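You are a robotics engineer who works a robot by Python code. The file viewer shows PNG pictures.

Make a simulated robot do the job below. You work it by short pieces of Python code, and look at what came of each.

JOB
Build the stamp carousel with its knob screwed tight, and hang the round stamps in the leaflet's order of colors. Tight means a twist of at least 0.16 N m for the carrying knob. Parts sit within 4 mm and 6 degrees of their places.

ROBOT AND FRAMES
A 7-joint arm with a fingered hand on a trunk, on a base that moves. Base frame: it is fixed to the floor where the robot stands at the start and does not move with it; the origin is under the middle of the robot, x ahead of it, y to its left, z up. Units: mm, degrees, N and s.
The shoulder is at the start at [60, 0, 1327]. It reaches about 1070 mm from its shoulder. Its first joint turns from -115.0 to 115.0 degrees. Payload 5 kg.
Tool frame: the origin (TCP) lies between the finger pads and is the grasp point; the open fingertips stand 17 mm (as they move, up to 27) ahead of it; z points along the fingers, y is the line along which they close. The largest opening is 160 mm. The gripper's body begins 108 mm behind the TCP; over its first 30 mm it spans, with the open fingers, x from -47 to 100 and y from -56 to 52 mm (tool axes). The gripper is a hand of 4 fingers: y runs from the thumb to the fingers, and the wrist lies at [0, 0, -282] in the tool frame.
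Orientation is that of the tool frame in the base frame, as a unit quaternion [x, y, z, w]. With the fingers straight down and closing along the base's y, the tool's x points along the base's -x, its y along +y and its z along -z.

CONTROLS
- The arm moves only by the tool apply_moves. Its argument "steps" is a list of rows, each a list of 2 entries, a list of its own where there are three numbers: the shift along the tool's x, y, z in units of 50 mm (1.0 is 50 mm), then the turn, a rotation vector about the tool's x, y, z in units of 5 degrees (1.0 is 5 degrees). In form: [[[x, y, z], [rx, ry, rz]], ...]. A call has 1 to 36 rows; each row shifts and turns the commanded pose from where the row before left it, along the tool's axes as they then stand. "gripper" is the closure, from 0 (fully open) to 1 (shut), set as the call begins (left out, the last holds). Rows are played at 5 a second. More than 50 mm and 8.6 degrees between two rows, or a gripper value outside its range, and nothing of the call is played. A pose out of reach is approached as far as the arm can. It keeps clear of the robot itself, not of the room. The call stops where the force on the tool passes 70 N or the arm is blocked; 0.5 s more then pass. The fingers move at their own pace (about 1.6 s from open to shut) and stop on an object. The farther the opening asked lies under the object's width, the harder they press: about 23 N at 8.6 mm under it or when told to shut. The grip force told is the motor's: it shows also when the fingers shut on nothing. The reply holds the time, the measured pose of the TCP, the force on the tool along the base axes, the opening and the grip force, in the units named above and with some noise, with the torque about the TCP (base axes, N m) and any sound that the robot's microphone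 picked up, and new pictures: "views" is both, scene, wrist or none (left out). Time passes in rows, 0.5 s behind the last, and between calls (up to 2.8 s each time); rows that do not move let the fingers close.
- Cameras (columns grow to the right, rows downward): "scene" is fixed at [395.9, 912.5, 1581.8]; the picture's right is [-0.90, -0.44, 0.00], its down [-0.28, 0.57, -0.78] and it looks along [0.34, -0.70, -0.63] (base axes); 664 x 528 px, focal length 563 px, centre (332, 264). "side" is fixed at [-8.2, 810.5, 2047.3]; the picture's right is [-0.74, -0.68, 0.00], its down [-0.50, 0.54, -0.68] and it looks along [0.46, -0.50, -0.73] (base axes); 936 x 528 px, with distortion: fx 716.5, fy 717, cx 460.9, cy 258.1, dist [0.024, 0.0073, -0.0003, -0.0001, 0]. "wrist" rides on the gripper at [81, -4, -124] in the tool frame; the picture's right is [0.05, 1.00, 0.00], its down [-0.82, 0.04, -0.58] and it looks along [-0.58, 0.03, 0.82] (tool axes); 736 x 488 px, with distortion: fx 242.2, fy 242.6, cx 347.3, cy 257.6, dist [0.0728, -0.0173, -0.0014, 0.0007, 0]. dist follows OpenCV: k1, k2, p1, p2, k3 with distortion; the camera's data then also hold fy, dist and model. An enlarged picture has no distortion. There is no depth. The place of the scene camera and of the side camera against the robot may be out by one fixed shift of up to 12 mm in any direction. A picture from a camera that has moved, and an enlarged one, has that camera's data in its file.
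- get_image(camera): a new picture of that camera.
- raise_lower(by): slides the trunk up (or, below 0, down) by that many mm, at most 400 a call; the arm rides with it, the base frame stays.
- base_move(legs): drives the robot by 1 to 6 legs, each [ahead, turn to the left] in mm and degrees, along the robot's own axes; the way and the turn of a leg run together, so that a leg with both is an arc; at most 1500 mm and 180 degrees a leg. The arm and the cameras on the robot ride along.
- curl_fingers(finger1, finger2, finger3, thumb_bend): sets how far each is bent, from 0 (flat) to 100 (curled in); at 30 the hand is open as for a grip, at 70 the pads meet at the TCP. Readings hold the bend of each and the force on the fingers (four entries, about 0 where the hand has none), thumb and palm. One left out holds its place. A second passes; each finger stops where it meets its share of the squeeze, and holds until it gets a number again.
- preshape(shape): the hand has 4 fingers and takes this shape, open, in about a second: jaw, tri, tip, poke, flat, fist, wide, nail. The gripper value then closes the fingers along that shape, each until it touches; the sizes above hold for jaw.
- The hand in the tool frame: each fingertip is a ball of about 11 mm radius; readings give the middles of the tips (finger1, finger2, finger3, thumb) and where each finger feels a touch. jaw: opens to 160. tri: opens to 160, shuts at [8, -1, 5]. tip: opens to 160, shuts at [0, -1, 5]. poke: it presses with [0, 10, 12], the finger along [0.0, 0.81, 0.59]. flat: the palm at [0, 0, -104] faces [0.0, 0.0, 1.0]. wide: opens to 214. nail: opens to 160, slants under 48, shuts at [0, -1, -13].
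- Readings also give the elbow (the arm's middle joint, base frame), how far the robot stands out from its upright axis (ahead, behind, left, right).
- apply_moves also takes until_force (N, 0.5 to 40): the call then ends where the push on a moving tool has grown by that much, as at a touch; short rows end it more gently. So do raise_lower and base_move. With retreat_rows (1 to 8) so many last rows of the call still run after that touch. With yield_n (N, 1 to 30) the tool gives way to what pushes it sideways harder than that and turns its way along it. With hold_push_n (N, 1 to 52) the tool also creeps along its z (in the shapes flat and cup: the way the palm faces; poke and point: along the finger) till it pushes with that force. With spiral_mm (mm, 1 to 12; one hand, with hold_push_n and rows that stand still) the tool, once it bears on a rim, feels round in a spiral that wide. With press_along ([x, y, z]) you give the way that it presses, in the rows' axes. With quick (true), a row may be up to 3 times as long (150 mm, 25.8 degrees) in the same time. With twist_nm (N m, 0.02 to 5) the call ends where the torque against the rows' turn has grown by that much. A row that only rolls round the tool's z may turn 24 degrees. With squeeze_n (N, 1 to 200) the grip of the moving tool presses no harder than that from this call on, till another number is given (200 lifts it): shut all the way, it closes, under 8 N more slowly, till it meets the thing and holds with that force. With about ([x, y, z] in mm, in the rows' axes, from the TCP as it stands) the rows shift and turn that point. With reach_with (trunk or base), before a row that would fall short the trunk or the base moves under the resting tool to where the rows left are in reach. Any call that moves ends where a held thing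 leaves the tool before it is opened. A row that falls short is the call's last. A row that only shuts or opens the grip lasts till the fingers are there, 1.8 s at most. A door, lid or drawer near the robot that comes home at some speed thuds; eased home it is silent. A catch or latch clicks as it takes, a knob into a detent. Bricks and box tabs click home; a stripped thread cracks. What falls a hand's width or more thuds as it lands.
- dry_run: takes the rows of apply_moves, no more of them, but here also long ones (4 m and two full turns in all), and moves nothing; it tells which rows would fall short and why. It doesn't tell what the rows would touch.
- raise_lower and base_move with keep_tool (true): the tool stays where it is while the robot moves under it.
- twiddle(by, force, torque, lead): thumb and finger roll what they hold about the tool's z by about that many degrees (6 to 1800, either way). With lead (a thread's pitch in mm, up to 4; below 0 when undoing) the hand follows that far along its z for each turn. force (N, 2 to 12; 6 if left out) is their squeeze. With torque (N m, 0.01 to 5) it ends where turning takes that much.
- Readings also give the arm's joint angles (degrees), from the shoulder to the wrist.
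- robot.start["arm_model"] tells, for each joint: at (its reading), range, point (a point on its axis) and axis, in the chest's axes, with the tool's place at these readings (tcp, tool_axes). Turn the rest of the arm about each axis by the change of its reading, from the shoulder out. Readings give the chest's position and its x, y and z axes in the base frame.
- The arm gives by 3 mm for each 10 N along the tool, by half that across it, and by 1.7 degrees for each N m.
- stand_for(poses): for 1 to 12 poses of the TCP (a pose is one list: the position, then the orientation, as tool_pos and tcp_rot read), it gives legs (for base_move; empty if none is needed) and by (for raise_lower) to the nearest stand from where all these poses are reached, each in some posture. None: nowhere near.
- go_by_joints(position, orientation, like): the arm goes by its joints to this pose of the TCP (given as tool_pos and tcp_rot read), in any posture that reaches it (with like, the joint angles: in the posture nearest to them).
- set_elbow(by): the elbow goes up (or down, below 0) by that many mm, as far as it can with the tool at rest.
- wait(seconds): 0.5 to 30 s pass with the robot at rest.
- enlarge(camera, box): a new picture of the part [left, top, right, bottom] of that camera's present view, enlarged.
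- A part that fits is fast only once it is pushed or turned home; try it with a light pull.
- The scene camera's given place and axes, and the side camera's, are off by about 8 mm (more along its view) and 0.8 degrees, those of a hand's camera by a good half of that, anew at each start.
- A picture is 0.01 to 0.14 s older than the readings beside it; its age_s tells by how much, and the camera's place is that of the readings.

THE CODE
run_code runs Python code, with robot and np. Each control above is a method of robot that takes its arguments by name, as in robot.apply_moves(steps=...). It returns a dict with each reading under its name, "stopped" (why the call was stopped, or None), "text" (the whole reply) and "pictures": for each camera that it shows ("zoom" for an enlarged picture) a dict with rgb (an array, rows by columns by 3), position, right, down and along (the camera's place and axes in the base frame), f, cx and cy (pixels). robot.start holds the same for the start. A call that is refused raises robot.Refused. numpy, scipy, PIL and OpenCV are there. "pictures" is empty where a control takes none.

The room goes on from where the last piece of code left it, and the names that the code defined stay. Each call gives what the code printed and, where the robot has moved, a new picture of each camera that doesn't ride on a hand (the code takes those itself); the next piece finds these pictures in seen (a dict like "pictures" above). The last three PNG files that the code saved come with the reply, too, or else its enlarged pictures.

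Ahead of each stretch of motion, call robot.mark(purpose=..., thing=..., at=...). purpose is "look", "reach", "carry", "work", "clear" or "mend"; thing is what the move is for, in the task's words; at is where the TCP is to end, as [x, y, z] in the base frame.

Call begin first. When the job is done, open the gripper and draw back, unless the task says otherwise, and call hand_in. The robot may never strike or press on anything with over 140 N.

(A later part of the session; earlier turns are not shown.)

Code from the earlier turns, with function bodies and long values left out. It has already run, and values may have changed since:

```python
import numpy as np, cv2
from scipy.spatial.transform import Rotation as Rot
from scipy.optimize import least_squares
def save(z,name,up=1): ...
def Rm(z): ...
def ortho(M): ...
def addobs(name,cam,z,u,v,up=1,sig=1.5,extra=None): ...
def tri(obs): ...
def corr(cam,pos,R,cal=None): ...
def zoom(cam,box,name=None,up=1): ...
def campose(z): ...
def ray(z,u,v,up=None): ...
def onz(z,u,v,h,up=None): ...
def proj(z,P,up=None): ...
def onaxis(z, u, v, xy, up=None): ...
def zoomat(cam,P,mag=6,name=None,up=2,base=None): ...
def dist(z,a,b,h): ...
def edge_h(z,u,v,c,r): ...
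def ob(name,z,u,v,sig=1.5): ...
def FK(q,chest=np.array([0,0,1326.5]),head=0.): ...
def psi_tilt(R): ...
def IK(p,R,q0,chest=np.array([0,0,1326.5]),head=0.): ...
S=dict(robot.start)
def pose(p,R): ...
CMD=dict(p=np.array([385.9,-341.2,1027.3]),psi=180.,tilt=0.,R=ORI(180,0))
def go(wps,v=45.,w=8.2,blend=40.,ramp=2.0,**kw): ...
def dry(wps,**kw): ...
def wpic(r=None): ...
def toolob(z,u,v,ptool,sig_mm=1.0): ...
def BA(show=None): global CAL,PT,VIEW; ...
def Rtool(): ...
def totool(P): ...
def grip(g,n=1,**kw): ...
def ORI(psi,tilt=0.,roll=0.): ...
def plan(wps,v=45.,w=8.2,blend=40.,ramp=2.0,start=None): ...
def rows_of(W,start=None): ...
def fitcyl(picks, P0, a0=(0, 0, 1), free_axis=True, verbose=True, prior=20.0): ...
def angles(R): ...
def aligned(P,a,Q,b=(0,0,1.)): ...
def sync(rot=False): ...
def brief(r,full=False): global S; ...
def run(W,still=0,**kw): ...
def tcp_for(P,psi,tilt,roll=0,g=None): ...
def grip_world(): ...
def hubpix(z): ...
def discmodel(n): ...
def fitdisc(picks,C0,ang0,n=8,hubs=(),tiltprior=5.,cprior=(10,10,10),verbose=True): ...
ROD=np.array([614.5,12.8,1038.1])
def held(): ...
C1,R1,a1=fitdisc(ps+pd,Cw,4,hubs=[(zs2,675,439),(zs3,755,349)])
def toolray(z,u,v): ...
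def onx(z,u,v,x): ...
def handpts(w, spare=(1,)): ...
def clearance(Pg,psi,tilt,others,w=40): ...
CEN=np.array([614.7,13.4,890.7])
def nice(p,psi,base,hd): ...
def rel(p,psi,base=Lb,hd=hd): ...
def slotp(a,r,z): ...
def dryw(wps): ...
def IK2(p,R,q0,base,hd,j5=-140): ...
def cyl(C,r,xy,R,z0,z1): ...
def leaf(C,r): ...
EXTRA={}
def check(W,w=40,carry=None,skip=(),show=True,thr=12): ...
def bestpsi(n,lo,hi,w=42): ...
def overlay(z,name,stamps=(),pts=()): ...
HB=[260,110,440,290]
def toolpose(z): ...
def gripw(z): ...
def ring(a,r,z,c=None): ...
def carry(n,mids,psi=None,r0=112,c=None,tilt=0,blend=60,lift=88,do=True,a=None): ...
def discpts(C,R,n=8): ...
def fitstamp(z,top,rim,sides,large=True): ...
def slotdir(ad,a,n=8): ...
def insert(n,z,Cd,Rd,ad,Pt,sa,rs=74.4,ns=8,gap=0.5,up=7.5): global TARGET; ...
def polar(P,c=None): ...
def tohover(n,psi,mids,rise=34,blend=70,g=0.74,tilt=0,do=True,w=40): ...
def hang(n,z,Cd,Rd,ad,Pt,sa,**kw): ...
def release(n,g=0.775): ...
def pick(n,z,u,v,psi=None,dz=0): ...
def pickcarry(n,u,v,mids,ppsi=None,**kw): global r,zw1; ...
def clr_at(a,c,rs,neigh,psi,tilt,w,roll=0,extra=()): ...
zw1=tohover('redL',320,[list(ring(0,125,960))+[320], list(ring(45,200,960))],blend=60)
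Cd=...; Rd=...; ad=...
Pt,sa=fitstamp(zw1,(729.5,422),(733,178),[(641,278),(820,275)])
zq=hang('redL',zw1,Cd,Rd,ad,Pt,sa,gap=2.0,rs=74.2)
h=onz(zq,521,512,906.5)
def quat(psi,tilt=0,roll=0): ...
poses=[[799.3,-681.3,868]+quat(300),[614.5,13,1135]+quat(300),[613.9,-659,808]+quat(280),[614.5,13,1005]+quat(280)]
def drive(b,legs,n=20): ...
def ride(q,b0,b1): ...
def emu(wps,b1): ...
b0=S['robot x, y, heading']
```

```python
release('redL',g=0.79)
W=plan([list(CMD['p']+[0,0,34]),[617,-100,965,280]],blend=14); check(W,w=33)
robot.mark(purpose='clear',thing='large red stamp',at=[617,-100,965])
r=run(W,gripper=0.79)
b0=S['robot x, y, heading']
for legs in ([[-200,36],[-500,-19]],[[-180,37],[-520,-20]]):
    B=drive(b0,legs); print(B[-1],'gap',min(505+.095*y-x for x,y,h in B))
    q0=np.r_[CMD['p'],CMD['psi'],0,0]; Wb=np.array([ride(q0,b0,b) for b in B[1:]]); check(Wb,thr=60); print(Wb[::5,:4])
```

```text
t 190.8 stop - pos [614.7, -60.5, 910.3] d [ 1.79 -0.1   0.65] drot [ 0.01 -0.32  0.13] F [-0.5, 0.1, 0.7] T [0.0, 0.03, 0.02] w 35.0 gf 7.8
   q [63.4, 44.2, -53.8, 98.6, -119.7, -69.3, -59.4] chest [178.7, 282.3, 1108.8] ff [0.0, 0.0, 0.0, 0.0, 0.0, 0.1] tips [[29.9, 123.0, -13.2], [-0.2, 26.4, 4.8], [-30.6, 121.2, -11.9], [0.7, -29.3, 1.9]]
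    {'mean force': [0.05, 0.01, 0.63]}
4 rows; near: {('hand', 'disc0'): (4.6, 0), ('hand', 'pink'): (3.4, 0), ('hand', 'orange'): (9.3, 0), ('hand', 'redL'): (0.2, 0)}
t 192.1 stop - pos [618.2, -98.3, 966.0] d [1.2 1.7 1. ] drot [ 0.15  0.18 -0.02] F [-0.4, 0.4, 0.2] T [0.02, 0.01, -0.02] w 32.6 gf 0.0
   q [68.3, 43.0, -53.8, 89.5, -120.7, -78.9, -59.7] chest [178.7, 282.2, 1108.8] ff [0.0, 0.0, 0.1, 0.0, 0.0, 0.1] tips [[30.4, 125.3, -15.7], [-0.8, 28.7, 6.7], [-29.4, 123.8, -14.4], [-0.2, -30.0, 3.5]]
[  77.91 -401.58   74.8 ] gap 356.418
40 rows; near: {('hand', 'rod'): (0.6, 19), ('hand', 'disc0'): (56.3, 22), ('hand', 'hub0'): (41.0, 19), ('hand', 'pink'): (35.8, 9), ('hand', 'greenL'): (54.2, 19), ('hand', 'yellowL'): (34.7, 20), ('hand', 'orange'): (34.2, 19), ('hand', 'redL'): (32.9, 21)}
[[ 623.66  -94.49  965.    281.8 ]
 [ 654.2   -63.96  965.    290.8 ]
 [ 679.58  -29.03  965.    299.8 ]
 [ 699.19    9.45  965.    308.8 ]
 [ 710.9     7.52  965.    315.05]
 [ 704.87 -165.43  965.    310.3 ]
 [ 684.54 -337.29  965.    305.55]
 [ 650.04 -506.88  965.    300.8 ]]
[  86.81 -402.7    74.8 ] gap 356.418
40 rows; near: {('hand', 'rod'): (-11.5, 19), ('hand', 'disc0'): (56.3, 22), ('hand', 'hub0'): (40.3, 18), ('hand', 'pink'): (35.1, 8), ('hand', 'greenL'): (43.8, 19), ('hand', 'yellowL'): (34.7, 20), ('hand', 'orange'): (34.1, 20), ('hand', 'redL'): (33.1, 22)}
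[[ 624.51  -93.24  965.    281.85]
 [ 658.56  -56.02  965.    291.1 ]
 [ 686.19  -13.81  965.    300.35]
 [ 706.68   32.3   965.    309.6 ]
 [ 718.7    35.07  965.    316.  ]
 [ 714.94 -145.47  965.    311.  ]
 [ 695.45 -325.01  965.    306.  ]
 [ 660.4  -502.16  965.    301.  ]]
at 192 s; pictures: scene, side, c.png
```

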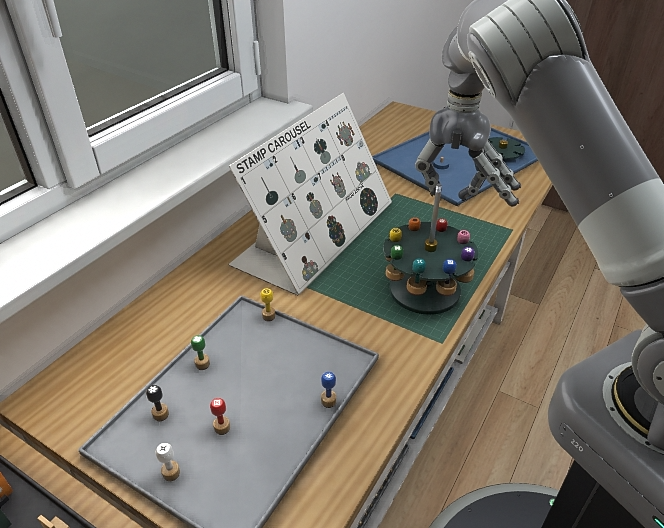

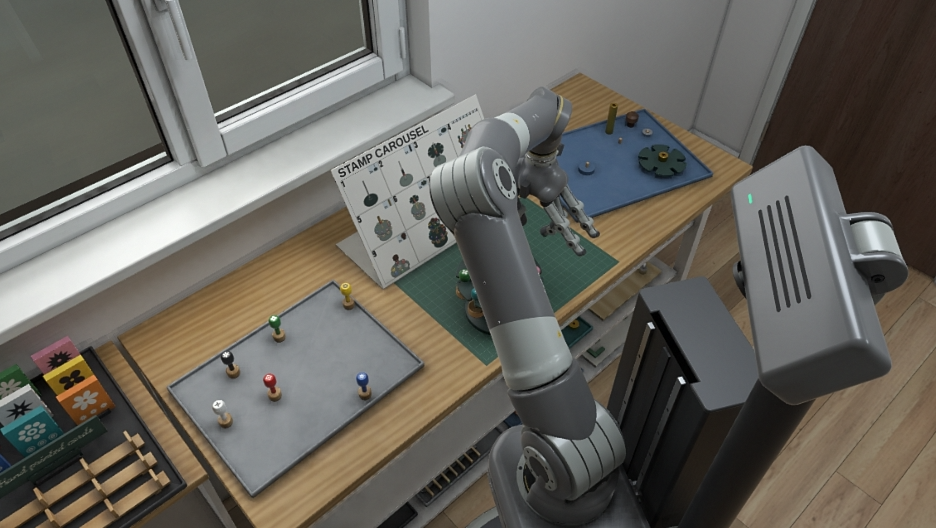

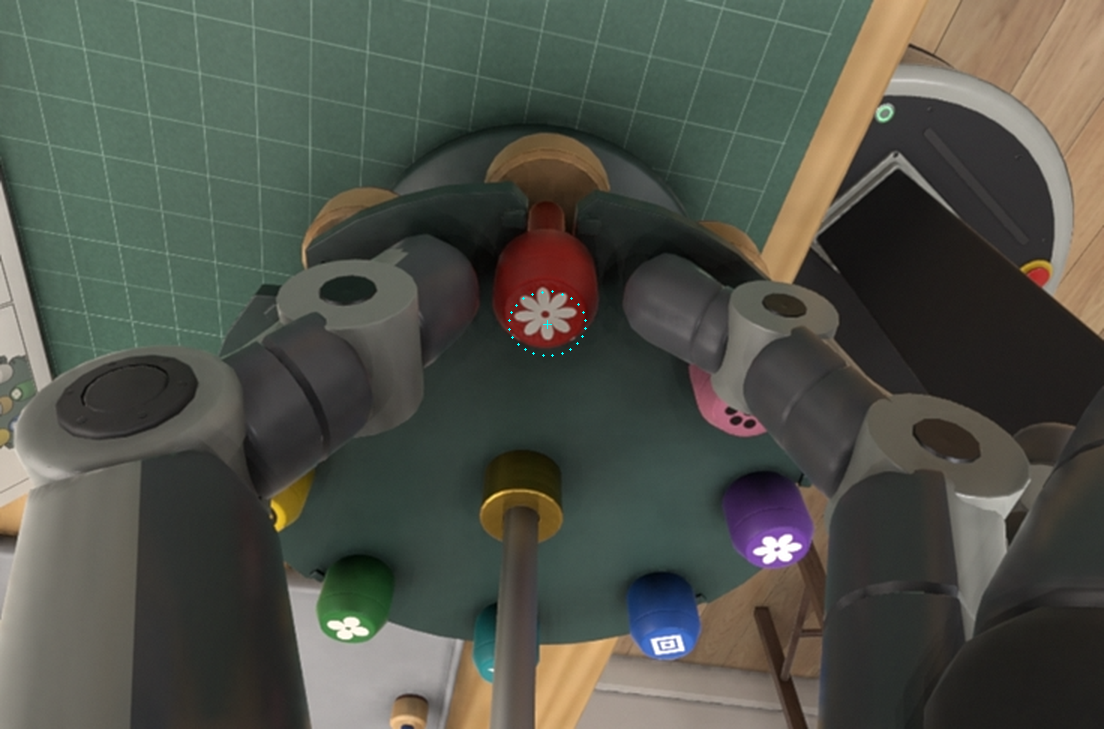

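```python
q0=np.r_[CMD['p'],CMD['psi'],0,0]; out=[]
for d1 in (300,350,400,450,500):
  for hf in (70,75,80):
    s=least_squares(lambda x:drive(b0,[[-d1,x[0]],[-x[1],hf-b0[2]-x[0]]])[-1][:2]-[112,-406],[40,300])
    legs=[[-d1,round(s.x[0],1)],[-round(s.x[1]),round(hf-b0[2]-s.x[0],1)]]; B=drive(b0,legs,10)
    Wb=np.array([ride(q0,b0,b) for b in B[1:]]); c=check(Wb,thr=200,show=False)
    print(legs,'rod',c.get(('hand','rod')),'leaf',c.get(('hand','leaf')),'gap',round(min(505+.095*y-x for x,y,h in B)),'max y',Wb[:,1].max().round(),'end',Wb[-1,:2].round())
```

```text
[[-300, np.float64(46.8)], [-409, np.float64(-34.6)]] rod (11.8, 9) leaf (121.0, 14) gap 333 max y 55.0 end [ 625. -689.]
[[-300, np.float64(43.9)], [-406, np.float64(-26.7)]] rod (20.2, 9) leaf (130.0, 14) gap 342 max y 25.0 end [ 647. -643.]
[[-300, np.float64(41.0)], [-405, np.float64(-18.8)]] rod (30.6, 9) leaf (138.8, 14) gap 351 max y -4.0 end [ 666. -596.]
[[-350, np.float64(47.6)], [-360, np.float64(-35.4)]] rod (29.9, 9) leaf (124.3, 14) gap 336 max y 15.0 end [ 624. -689.]
[[-350, np.float64(45.1)], [-358, np.float64(-27.9)]] rod (39.9, 9) leaf (132.6, 14) gap 344 max y -11.0 end [ 647. -643.]
[[-350, np.float64(42.6)], [-356, np.float64(-20.4)]] rod (55.9, 9) leaf (140.5, 14) gap 351 max y -36.0 end [ 666. -595.]
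[[-400, np.float64(48.5)], [-311, np.float64(-36.3)]] rod (54.3, 9) leaf (127.2, 13) gap 339 max y -24.0 end [ 625. -688.]
[[-400, np.float64(46.3)], [-309, np.float64(-29.1)]] rod (65.6, 9) leaf (135.1, 13) gap 346 max y -47.0 end [ 647. -642.]
[[-400, np.float64(44.1)], [-308, np.float64(-21.9)]] rod (73.3, 9) leaf (142.5, 14) gap 352 max y -69.0 end [ 666. -595.]
[[-450, np.float64(49.3)], [-263, np.float64(-37.1)]] rod (73.5, 9) leaf (131.6, 13) gap 342 max y -64.0 end [ 624. -689.]
[[-450, np.float64(47.5)], [-261, np.float64(-30.3)]] rod (75.3, 0) leaf (138.1, 13) gap 348 max y -82.0 end [ 647. -643.]
[[-450, np.float64(45.7)], [-260, np.float64(-23.5)]] rod (75.6, 0) leaf (144.1, 13) gap 352 max y -101.0 end [ 666. -595.]
[[-500, np.float64(50.2)], [-214, np.float64(-38.0)]] rod (75.7, 0) leaf (135.6, 13) gap 344 max y -103.0 end [ 625. -689.]
[[-500, np.float64(48.7)], [-212, np.float64(-31.5)]] rod (75.8, 0) leaf (141.3, 13) gap 349 max y -105.0 end [ 647. -642.]
[[-500, np.float64(47.2)], [-212, np.float64(-25.0)]] rod (76.0, 0) leaf (146.8, 13) gap 353 max y -106.0 end [ 666. -596.]
at 192 s; pictures: none, as the robot has not moved
```

```python
robot.mark(purpose='reach',thing='brass tube',at=[799,-681,868])
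def basego(legs,**kw):
    b0=list(S['robot x, y, heading']); R0=Rtool(); p0=np.array(S['tool_pos'])
    r=robot.base_move(legs=legs,**kw); b1=r['robot x, y, heading']
    if not kw.get('keep_tool'):
        q=ride(np.r_[CMD['p'],CMD['psi'],CMD['tilt'],CMD['roll']],b0,b1)
        CMD.update(p=q[:3],psi=q[3],R=ORI(*q[3:6]))
    print('base',b1); return brief(r)
r=basego([[-500,48.7],[-212,-31.5]])
print(r['text'][:600])
```

```text
base [121.7, -414.6, 76.0]
t 197.0 stop - pos [654.5, -637.2, 966.4] d [-6.58  4.7   1.4 ] drot [ 0.31  0.08 -0.21] F [0.0, -0.9, -0.8] T [-0.01, -0.03, -0.03] w 32.6 gf 0.1
   q [68.4, 43.1, -53.7, 89.3, -120.6, -79.1, -59.6] chest [118.8, -415.3, 1107.0] ff [0.0, 0.1, 0.1, 0.0, 0.1, 0.0] tips [[30.4, 125.3, -15.7], [-0.8, 28.7, 6.7], [-30.7, 123.0, -14.3], [-0.2, -30.0, 3.5]]
time_s: 197.0
tool_pos: [654.5, -637.2, 966.4]
tcp_rot: [0.857, -0.515, -0.002, -0.002]
ft_force: [0.0, -0.9, -0.8]
torque: [-0.01, -0.03, -0.03]
gripper_width: 32.6
gripper_force: 0.1
shape: tip
bend: [1.0, 61.0, 2.0, 62.0]
finger forces: [0.0, 0.1, 0.1, 0.0, 0.1, 0.0]
fingertips: [[30.4, 125.3, -15.7], [-0.8, 28.7, 6.7], [-30.7, 123.0, -14.3], [-0.2, -30.0, 3.5]]
joint angles: [68.4, 43.1, -53.7, 89.3, -120.6, -79.1, -59.6]
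elbow: [417.9, -352.0, 1374.4]
trunk travel left (down, up): [-717.0, 273.0]
robot x, y, heading: [121.7, -414.6, 76.0]
stands out: [302.0, 302.0, 345.0, 658.0]
chest pos
at 197 s; pictures: scene, side
```

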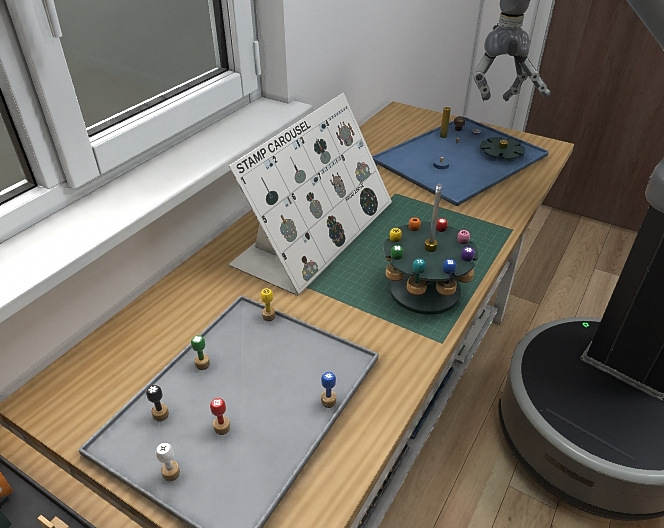

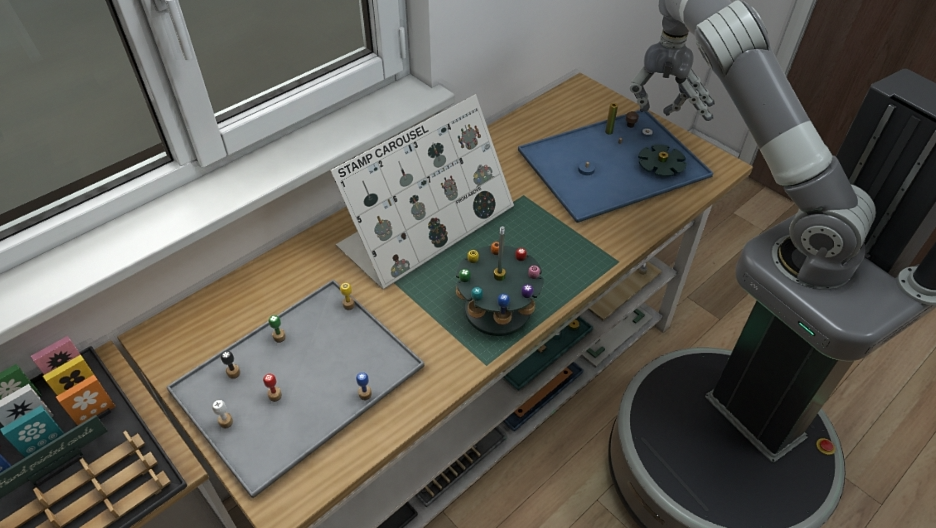

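```python
CMD['p']=np.array(S['tool_pos'])-[0.5,0.5,1.0]
TUBE=np.array([799.3,-681.3,878.1]); SD=np.array([613.9,-659,805.]); WASH=np.array([714.4,-744.4,797.4]); KNOB=np.array([772.4,-748.6,826.8])
zt0=zoom('wrist',[0,0,736,488],None,2); overlay(zt0,'a.png',pts=[TUBE,SD+[0,0,16],WASH,KNOB])
zs=zoomat('side',CEN,5,'b.png',1.5); zc=zoomat('scene',CEN,4,'c.png',1.5)
```

```text
at 197 s; pictures: a.png, b.png, c.png
```

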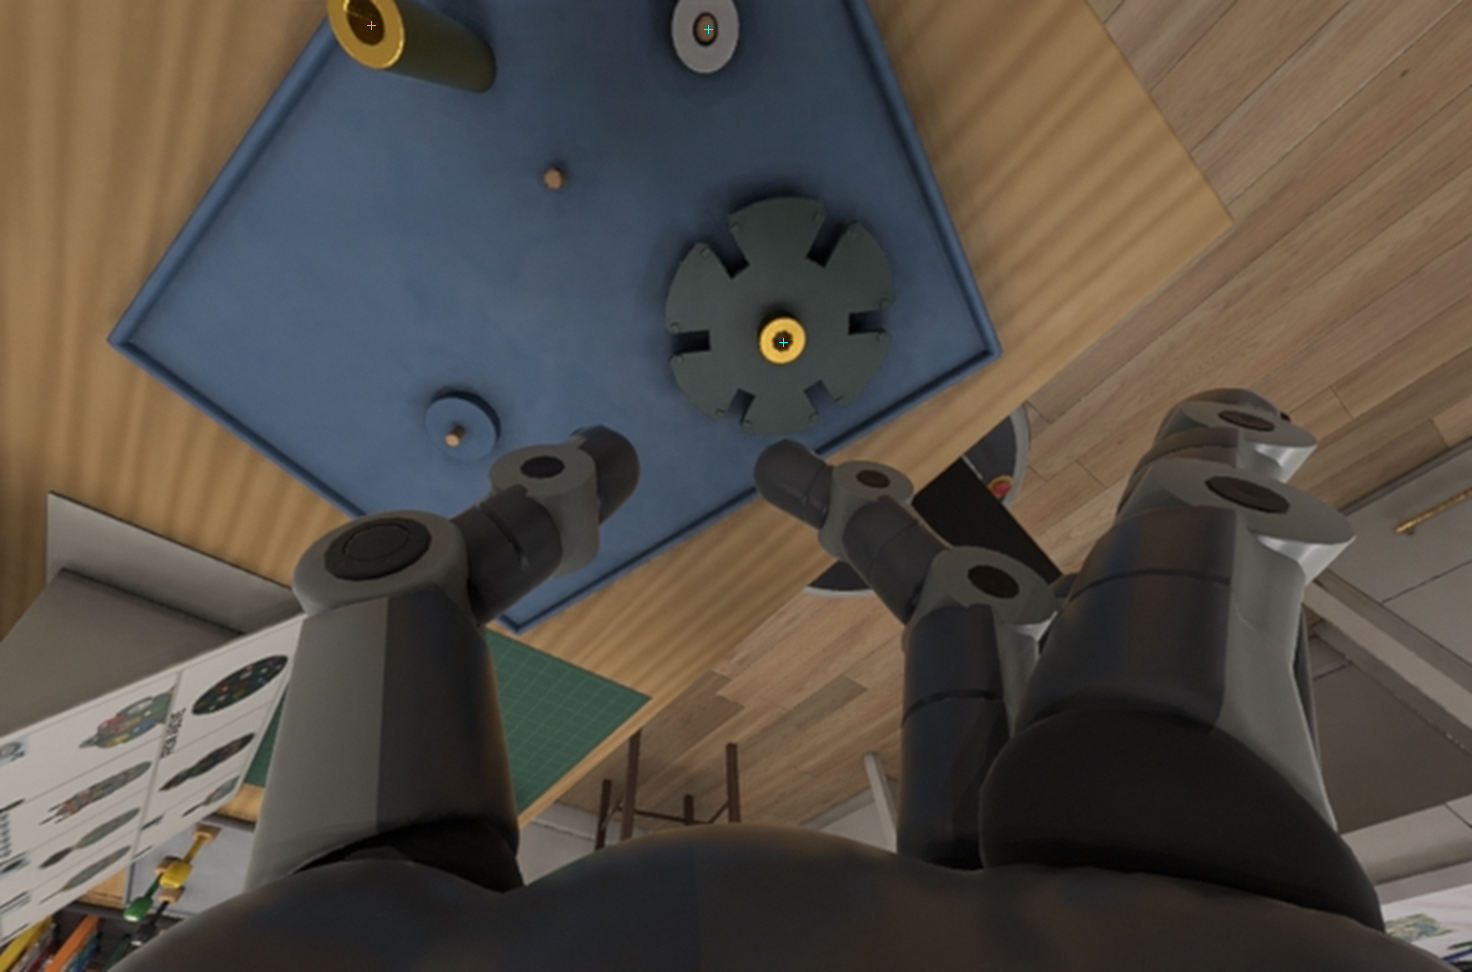

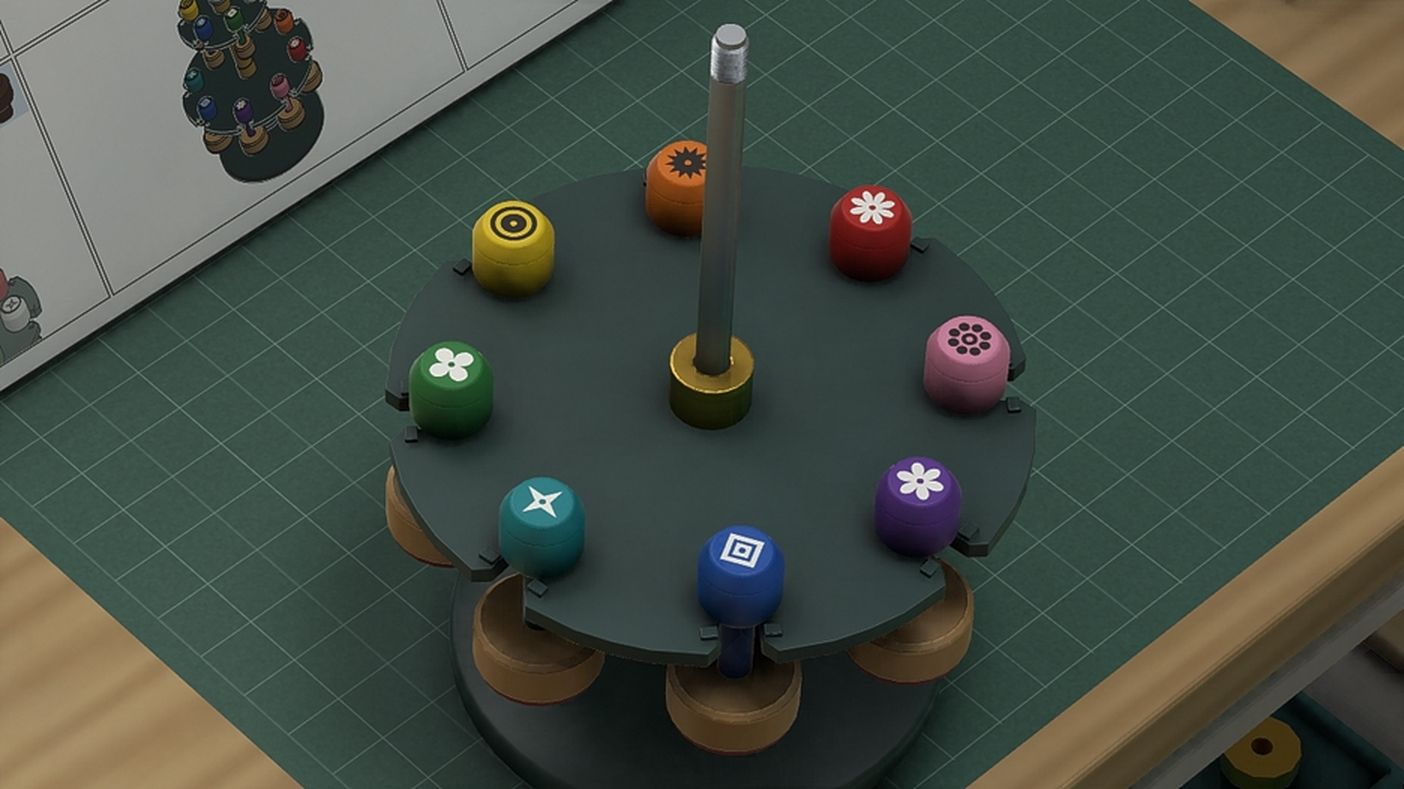

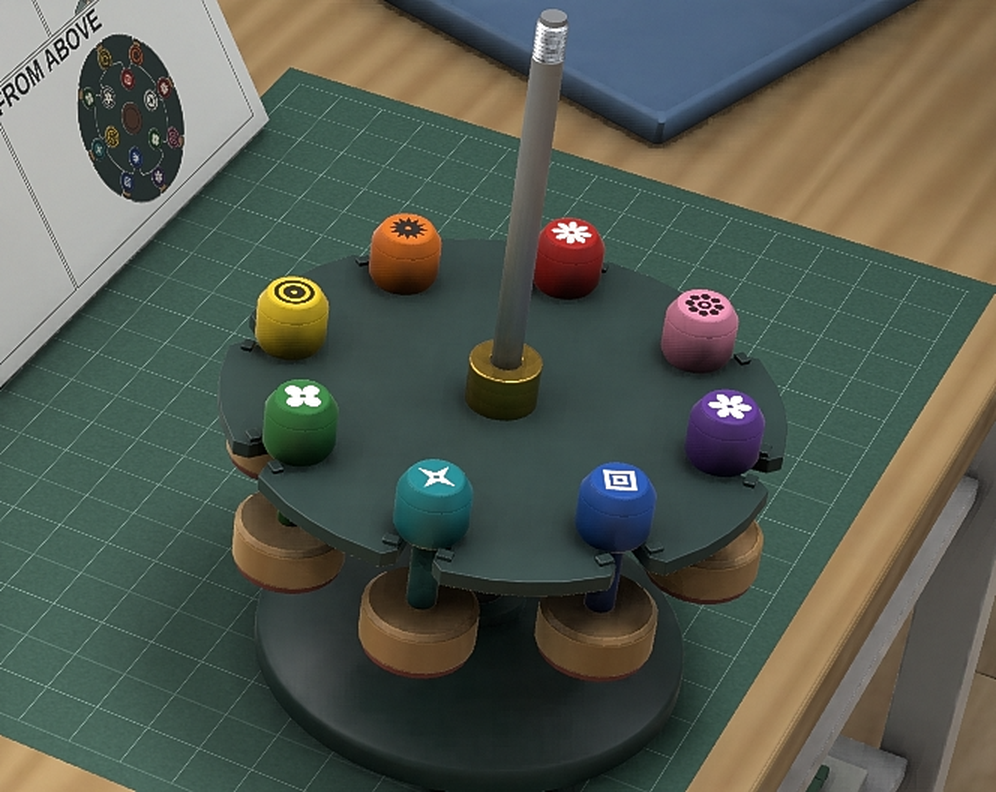

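```python
zsd=zoom('wrist',[315,85,465,230],'a.png',2)
zwa=zoom('wrist',[150,0,390,100],'b.png',2)
zk=zoomat('side',(TUBE+WASH)/2-[0,0,10],6,'c.png',1.6)
```

```text
at 197 s; pictures: a.png, b.png, c.png
```

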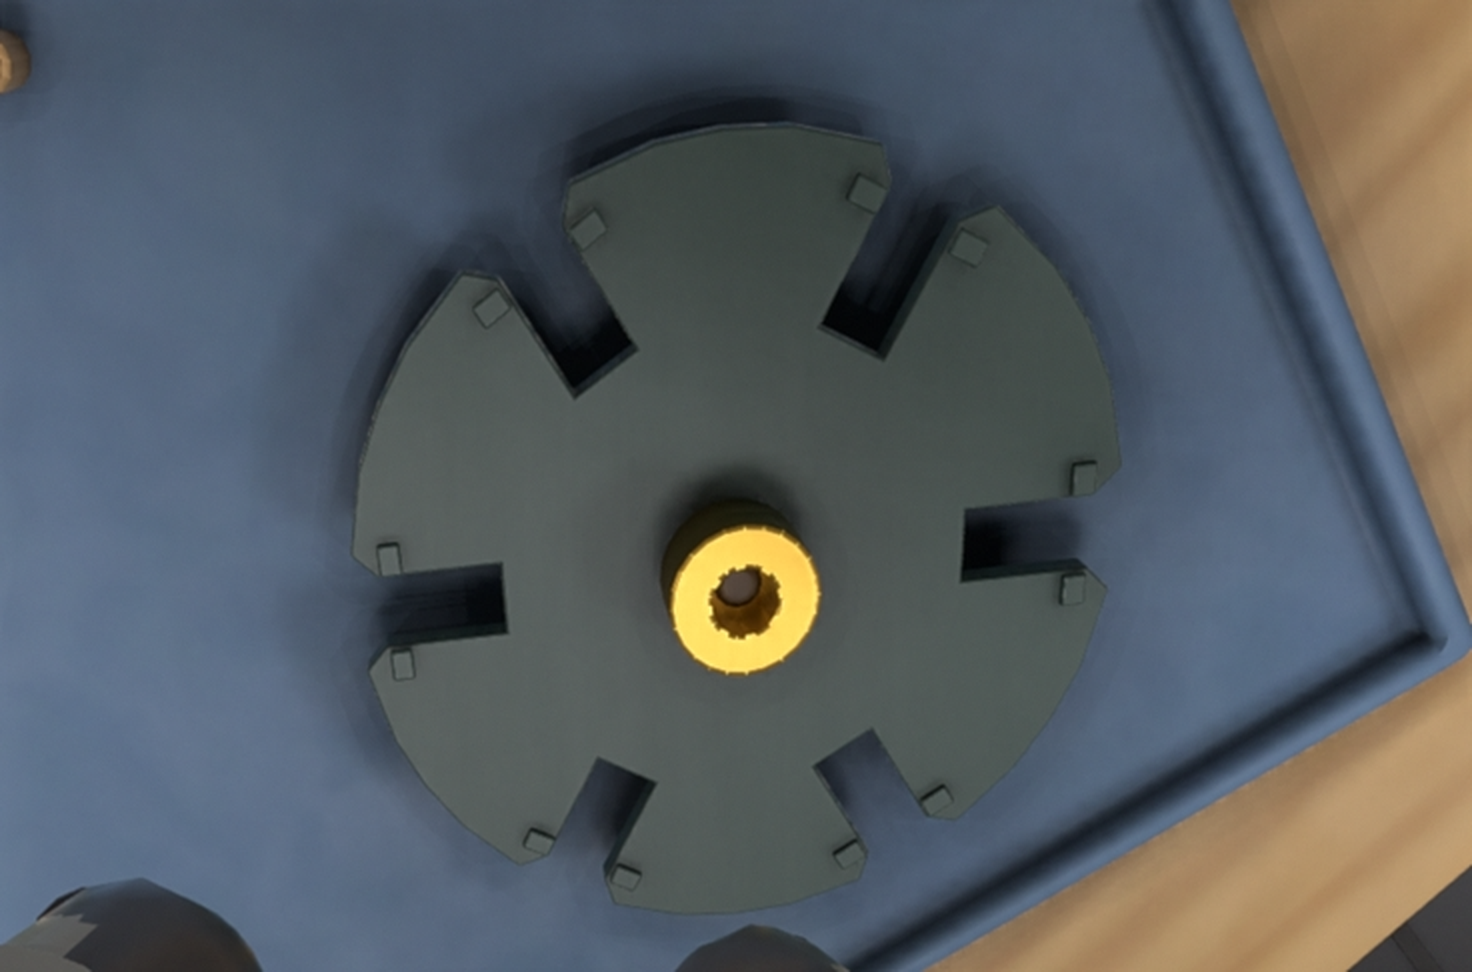

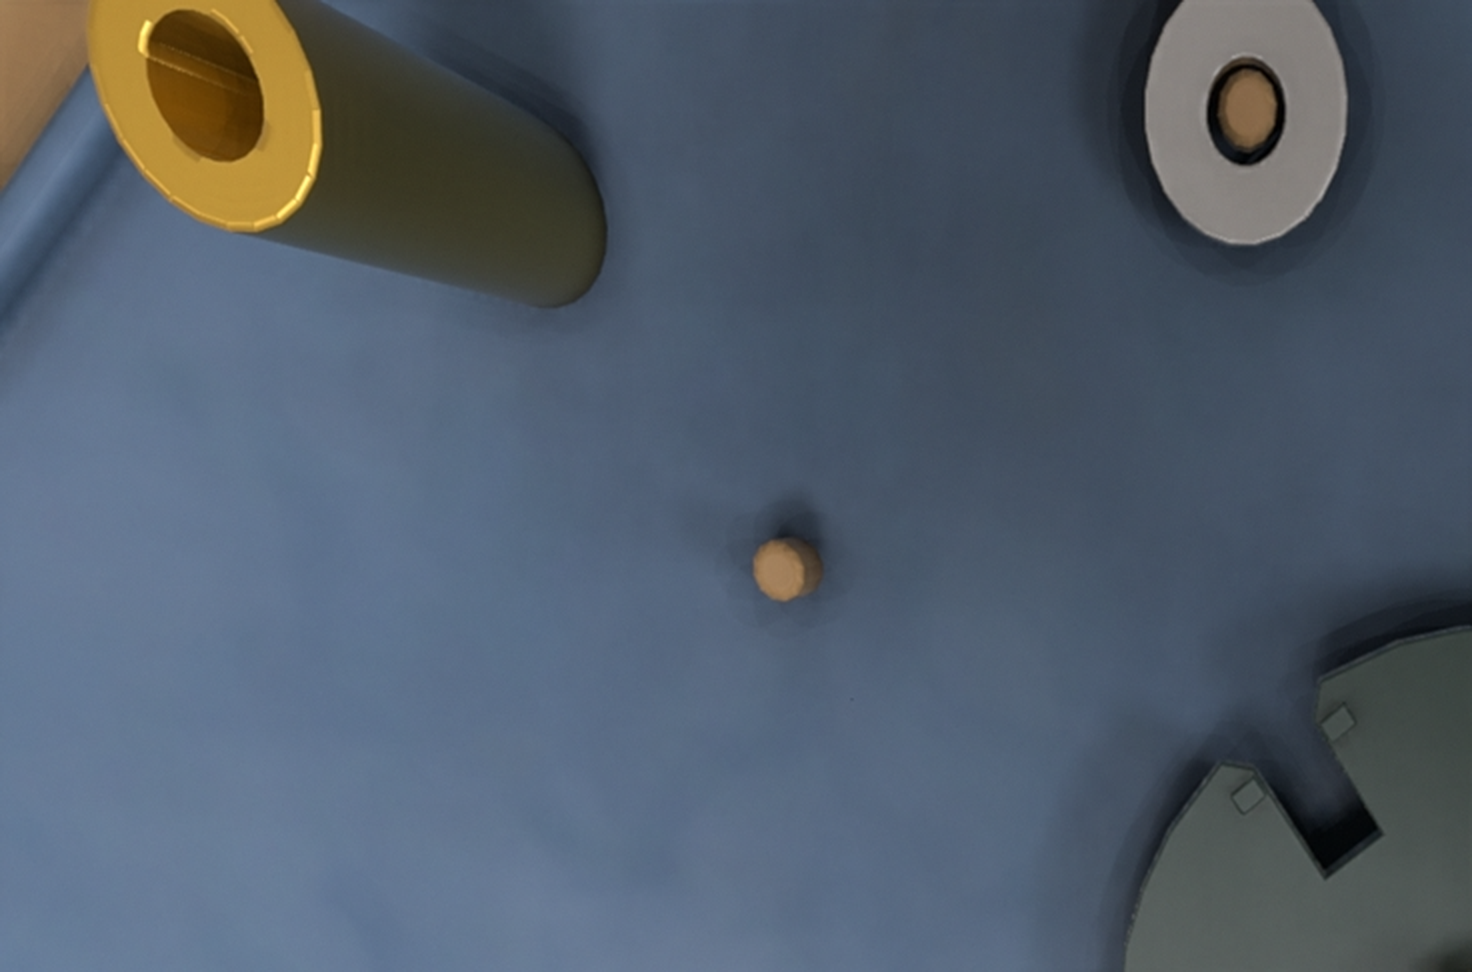

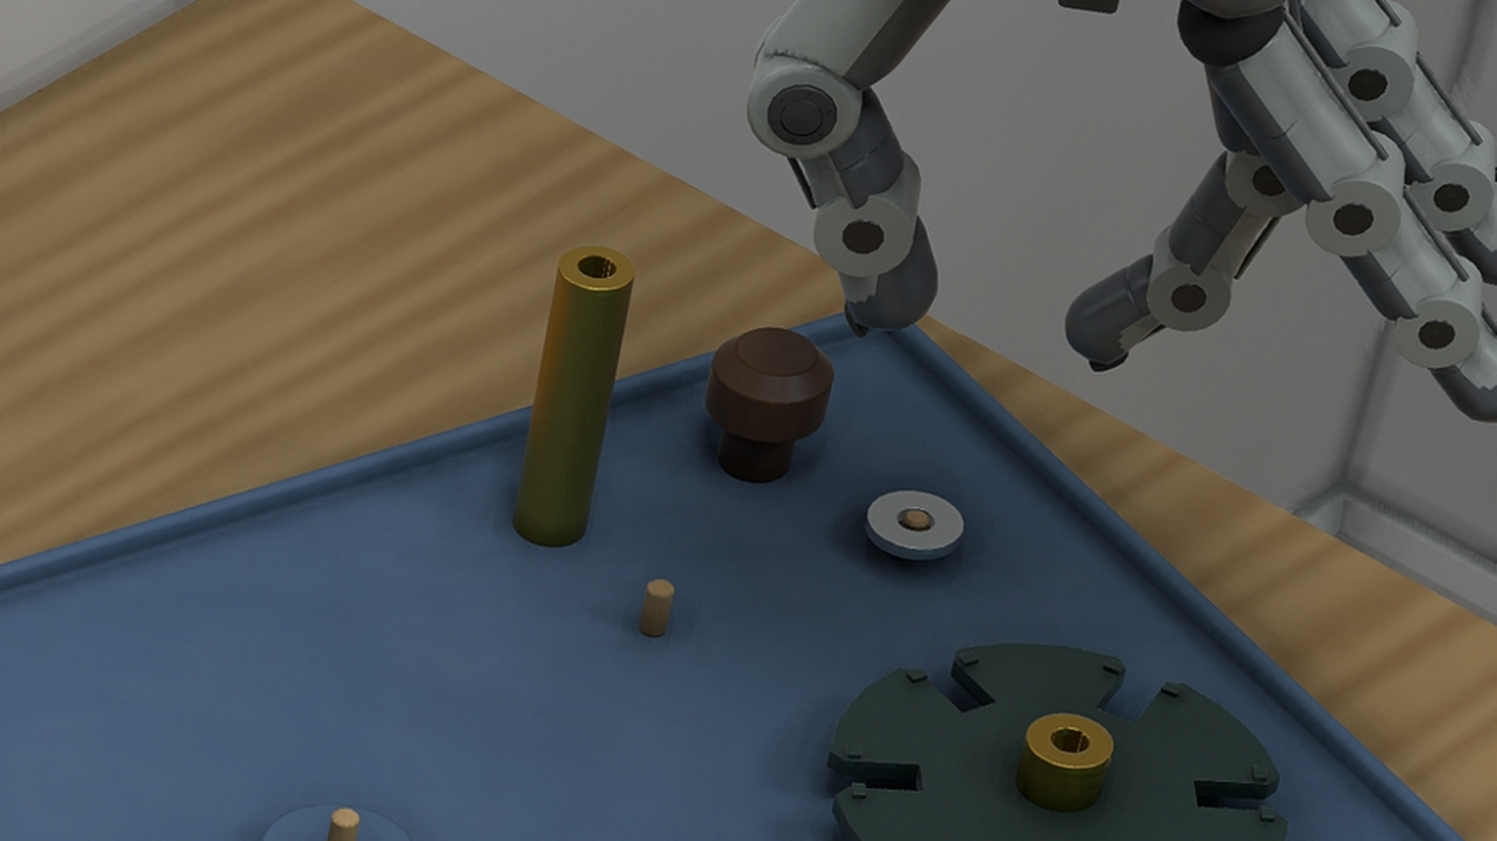

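```python
pk=[(575,398),(638,349),(818,326),(885,360),(964,509),(961,582),(872,728),(813,766),(656,782),(599,757),(508,633),(502,563)]
Cs,Rs,as_=fitdisc([(zsd,*p) for p in pk],SD,38,n=6,hubs=[(zsd,745.5,601)],cprior=(5,5,1),tiltprior=1)
print([ (round(float(np.linalg.norm((onz(zsd,*p,Cs[2])-Cs)[:2])),1), round(float(np.degrees(np.arctan2(*(onz(zsd,*p,Cs[2])-Cs)[1::-1])))%60,1)) for p in [(780,127),(882,146),(570,185),(462,276),(353,553),(370,673),(519,863),(612,902),(861,878),(958,818),(1107,591),(1121,465),(1000,206)]])
print('tube',onz(zwa,205,85,878.1),'washer',onz(zwa,1246,110,797.4))
EXTRA.update(knob=(KNOB,18,786,KNOB[2]),sdisc=(SD,64,799,821),tube=(TUBE,11,786,TUBE[2]))
H=tcp_for(TUBE+[0,0,20],322,0,-2.8)
W=plan([list(H+[0,0,30])+[322,0,-2.8],list(H)],blend=26); check(W); print(robot.dry_run(steps=rows_of(W))['text'].split('\n')[0])
r=run(W,still=1,gripper=0.74,views='wrist')
zw1=zoom('wrist',HB,None,1.5); overlay(zw1,'a.png',pts=[TUBE]); print(proj(zw1,TUBE))
```

```text
C [ 614.78 -659.34  804.43] ang 37.68 normal lean [-0.06  0.07] idx [11, 10, 9, 8, 7, 6, 5, 4, 3, 2, 1, 0] maxres [0.26 0.25 0.39 0.35 0.31 0.3  0.29 0.28 0.08 0.24 0.31 0.19 0.07]
[(63.7, 0.5), (63.4, 46.6), (63.6, 28.8), (63.5, 46.9), (63.4, 28.4), (63.4, 46.9), (63.3, 28.4), (63.4, 46.1), (63.6, 29.0), (63.6, 47.1), (63.6, 28.3), (63.5, 46.7), (63.9, 28.3)]
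tube [ 801.06 -681.52  878.1 ] washer [ 715.57 -744.07  797.4 ]
6 rows; near: {}
every row is in reach
t 198.8 stop - pos [800.1, -681.0, 904.2] d [0.86 0.37 1.89] drot [ 0.19  0.18 -0.07] F [-1.0, -0.6, -0.3] T [0.02, 0.01, 0.03] w 40.0 gf 0.1
   q [85.6, 66.6, -42.4, 45.4, -115.6, -93.8, -62.2] chest [118.9, -415.2, 1107.0] ff [0.0, 0.1, 0.0, 0.0, 0.0, 0.0] tips [[30.4, 125.3, -15.7], [0.2, 30.3, 6.9], [-30.7, 123.0, -14.3], [-0.3, -33.5, 4.4]]
[554.46 469.15]
at 199 s; pictures: scene, side, a.png
```

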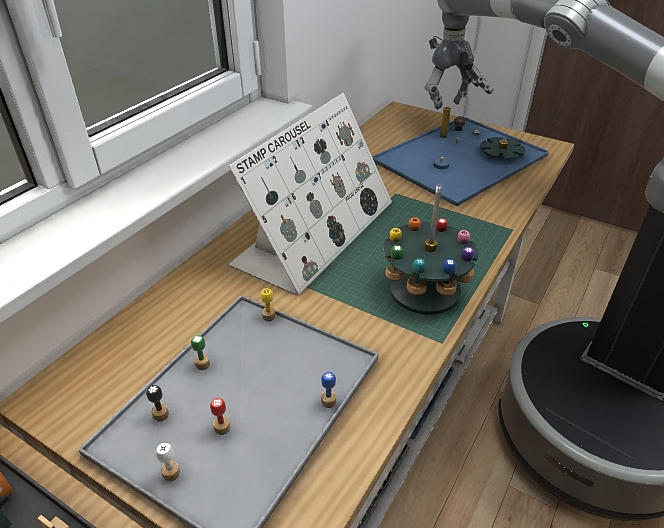

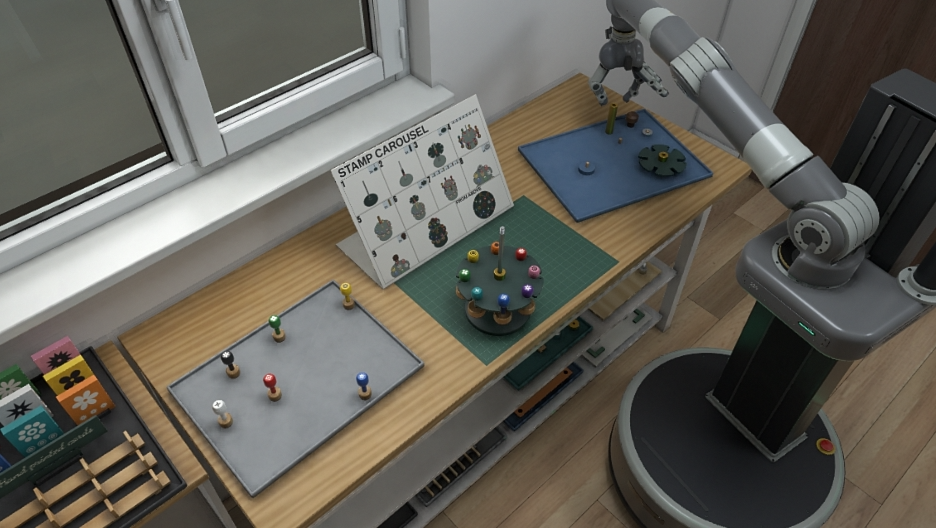

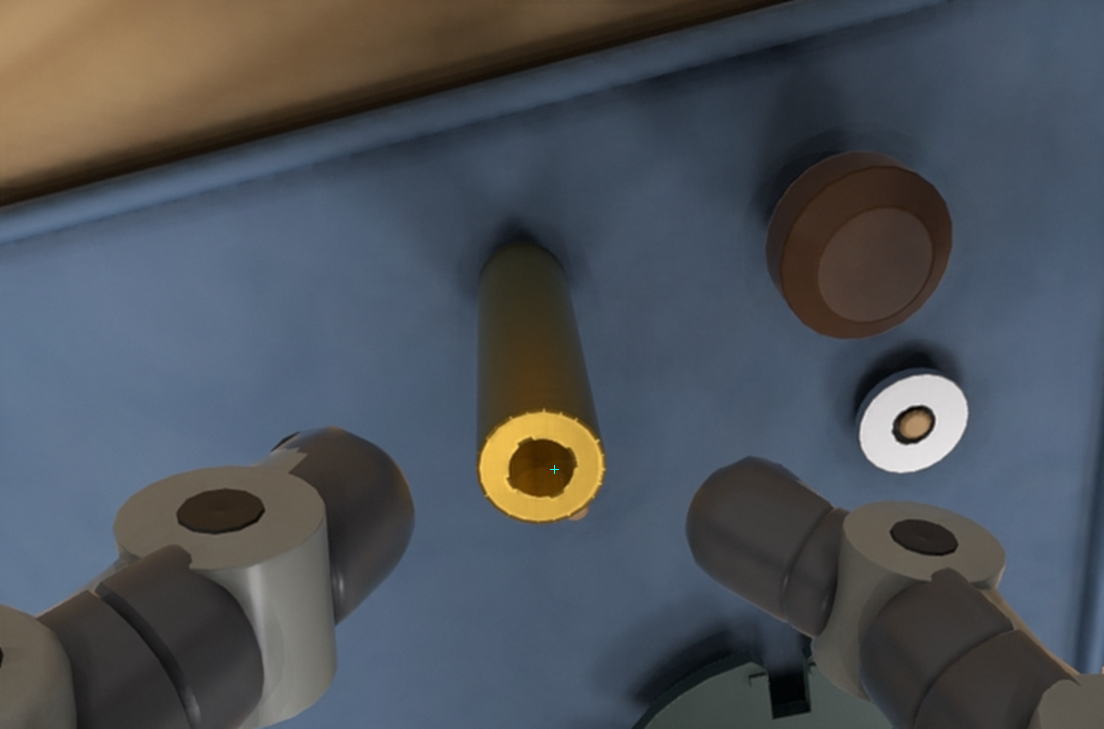

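```python
P,a=fitcyl([(zw1,542,467,'ctr',0,0),(zw1,478,467,'rim',11,-.5),(zw1,606,467,'rim',11,-.5),(zw1,522,243,'rim',11,-92.5)],TUBE,free_axis=False)
g=gripw(zw1); P=onz(zw1,542,467,(P[2]+878.1)/2); d=P-[0,0,14]-g; print(P,g,d)
T=CMD['p']+d
r=go([list(T+[0,0,20]),list(T)],v=14,ramp=1,blend=6)
r=grip(1.0,1,squeeze_n=15)
zw2=zoom('wrist',HB,'a.png',1.5)
```

```text
P [ 799.95 -679.34  876.18] lean deg [0. 0.] sd [0.3  0.18 0.78] [5.73 5.73] res [-0.04 -0.03  0.02  0.06 -0.02]
[ 800.45 -679.58  877.14] [ 801.34 -680.63  900.42] [ -0.89   1.06 -37.29]
t 200.0 stop - pos [799.3, -679.4, 865.5] d [0.94 0.92 0.48] drot [ 0.19  0.18 -0.18] F [-0.4, -0.5, -0.4] T [0.02, 0.0, 0.0] w 40.0 gf 0.0
   q [84.7, 68.8, -42.9, 47.8, -115.6, -89.2, -65.0] chest [118.9, -415.3, 1107.0] ff [0.1, 0.1, 0.0, 0.0, 0.0, 0.1] tips [[30.4, 125.3, -15.7], [0.2, 30.3, 6.9], [-30.7, 123.0, -14.3], [-0.3, -33.5, 4.4]]
t 201.7 stop - pos [799.4, -679.3, 865.4] d [1.04 1.02 0.38] drot [ 0.19  0.18 -0.18] F [-0.1, 0.9, -0.4] T [0.01, 0.01, 0.0] w 14.5 gf 15.5
   q [84.7, 68.8, -42.9, 47.8, -115.6, -89.1, -65.1] chest [118.9, -415.3, 1107.0] ff [0.1, 15.1, 0.0, 0.1, 15.2, 0.0] tips [[30.4, 112.7, -4.7], [0.6, 18.6, 6.3], [-30.2, 112.1, -4.7], [-0.2, -19.6, 3.9]]
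    {'mean force': [0.13, -0.12, 0.15], 'touch': [None, [0.6, 9.4, 6.3], None, [-1.9, -10.0, 4.1]]}
at 202 s; pictures: scene, side, a.png
```

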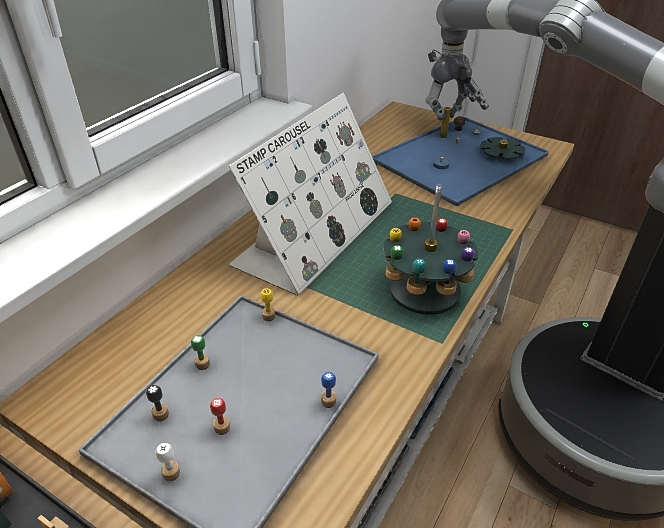

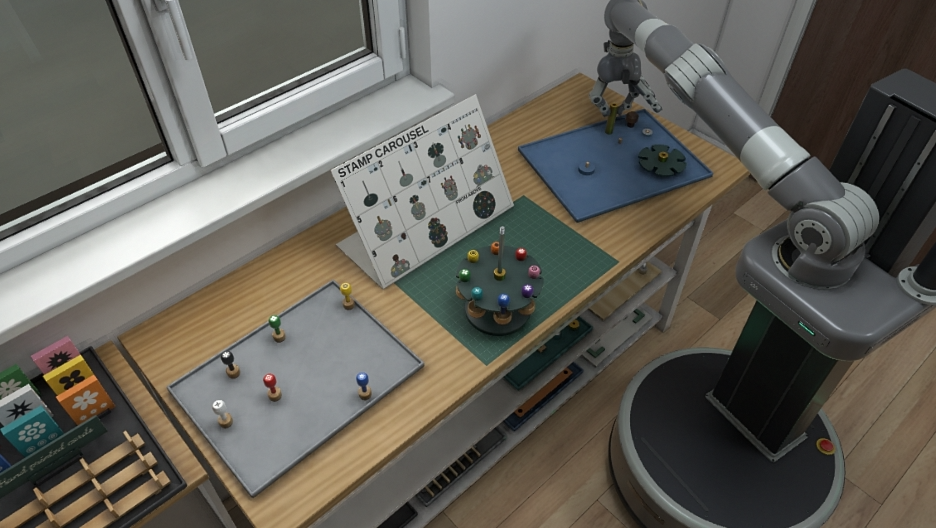

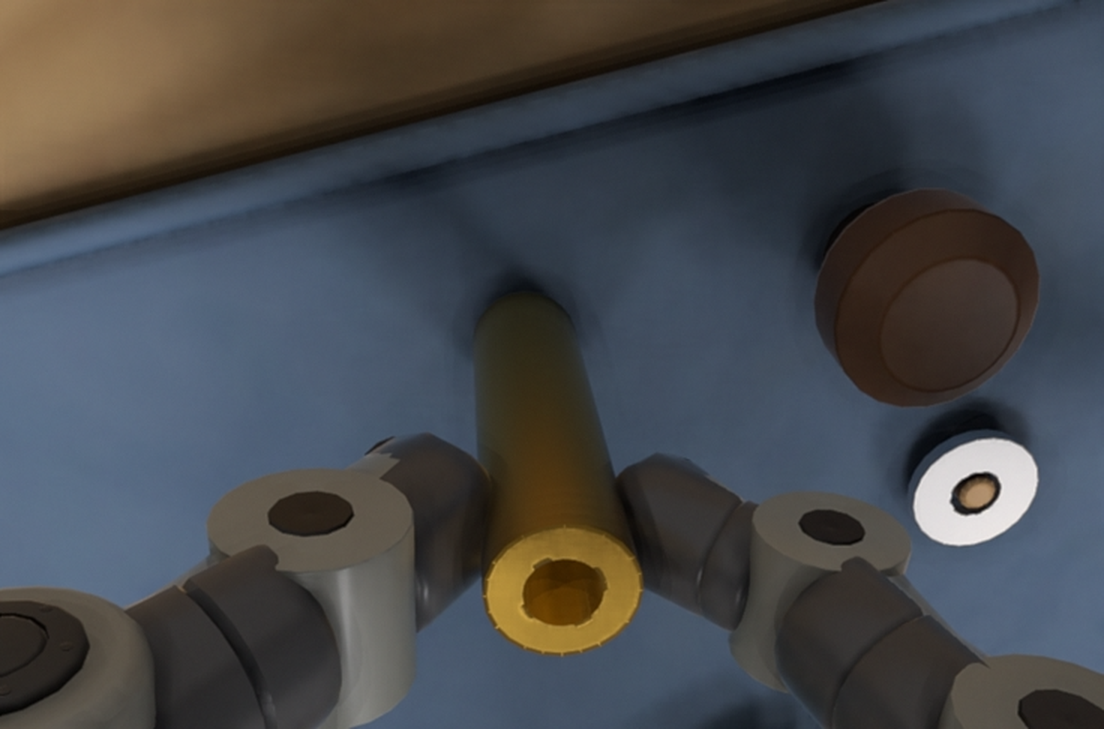

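```python
g=gripw(zw2)
P,a=fitcyl([(zw2,563,591,'ctr',0,0),(zw2,483,592,'rim',11,-.5),(zw2,643,590,'rim',11,-.5),(zw2,522,292,'rim',11,-92.3),(zw2,475,335,'side',11,0),(zw2,577,330,'side',11,0)],g+[0,0,14],prior=1.0)
pT,RT=toolpose(zw2); topT=RT.T@(P-pT); axT=RT.T@a; print('in tool',topT,axT)
botT=topT-axT*92.5
psi=385; Rn=ORI(psi,0,-2.8); T=np.array([ROD[0],ROD[1],ROD[2]+6])-Rn@botT; print(T,'axis there',np.degrees(Rn@axT)[:2])
W=plan([list(CMD['p']+[0,0,62]),[690,-260,T[2]+25,362],list(T+[0,0,26])+[psi],list(T)],blend=[28,110,22])
EXTRA.pop('tube'); check(W,w=16); print(robot.dry_run(steps=rows_of(W))['text'].split('\n')[0]); print(W[:5,:3]-CMD['p'], W[-6:,:3]-T)
```

```text
P [ 798.91 -679.91  875.41] lean deg [-0.31 -0.98] sd [0.42 0.25 0.63] [0.19 0.13] res [-0.07 -0.03  0.12  0.22  0.01 -0.02 -0.02]
in tool [  0.09   1.15 -11.17] [ 0.    0.07 -1.  ]
[ 615.17   11.97 1125.37] axis there [ 0.63 -0.83]
21 rows; near: {}
every row is in reach
[[  0.     0.    11.06]
 [ -0.23   0.9   44.18]
 [ -7.07  27.42  76.57]
 [-16.89  65.51  96.81]
 [-26.71 103.6  117.05]] [[  42.25 -153.56   25.44]
 [  30.52 -110.91   25.59]
 [  18.78  -68.26   25.75]
 [   7.05  -25.61   25.91]
 [   0.18   -0.65   11.01]
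 [   0.      0.      0.  ]]
at 202 s; pictures: scene, side
```

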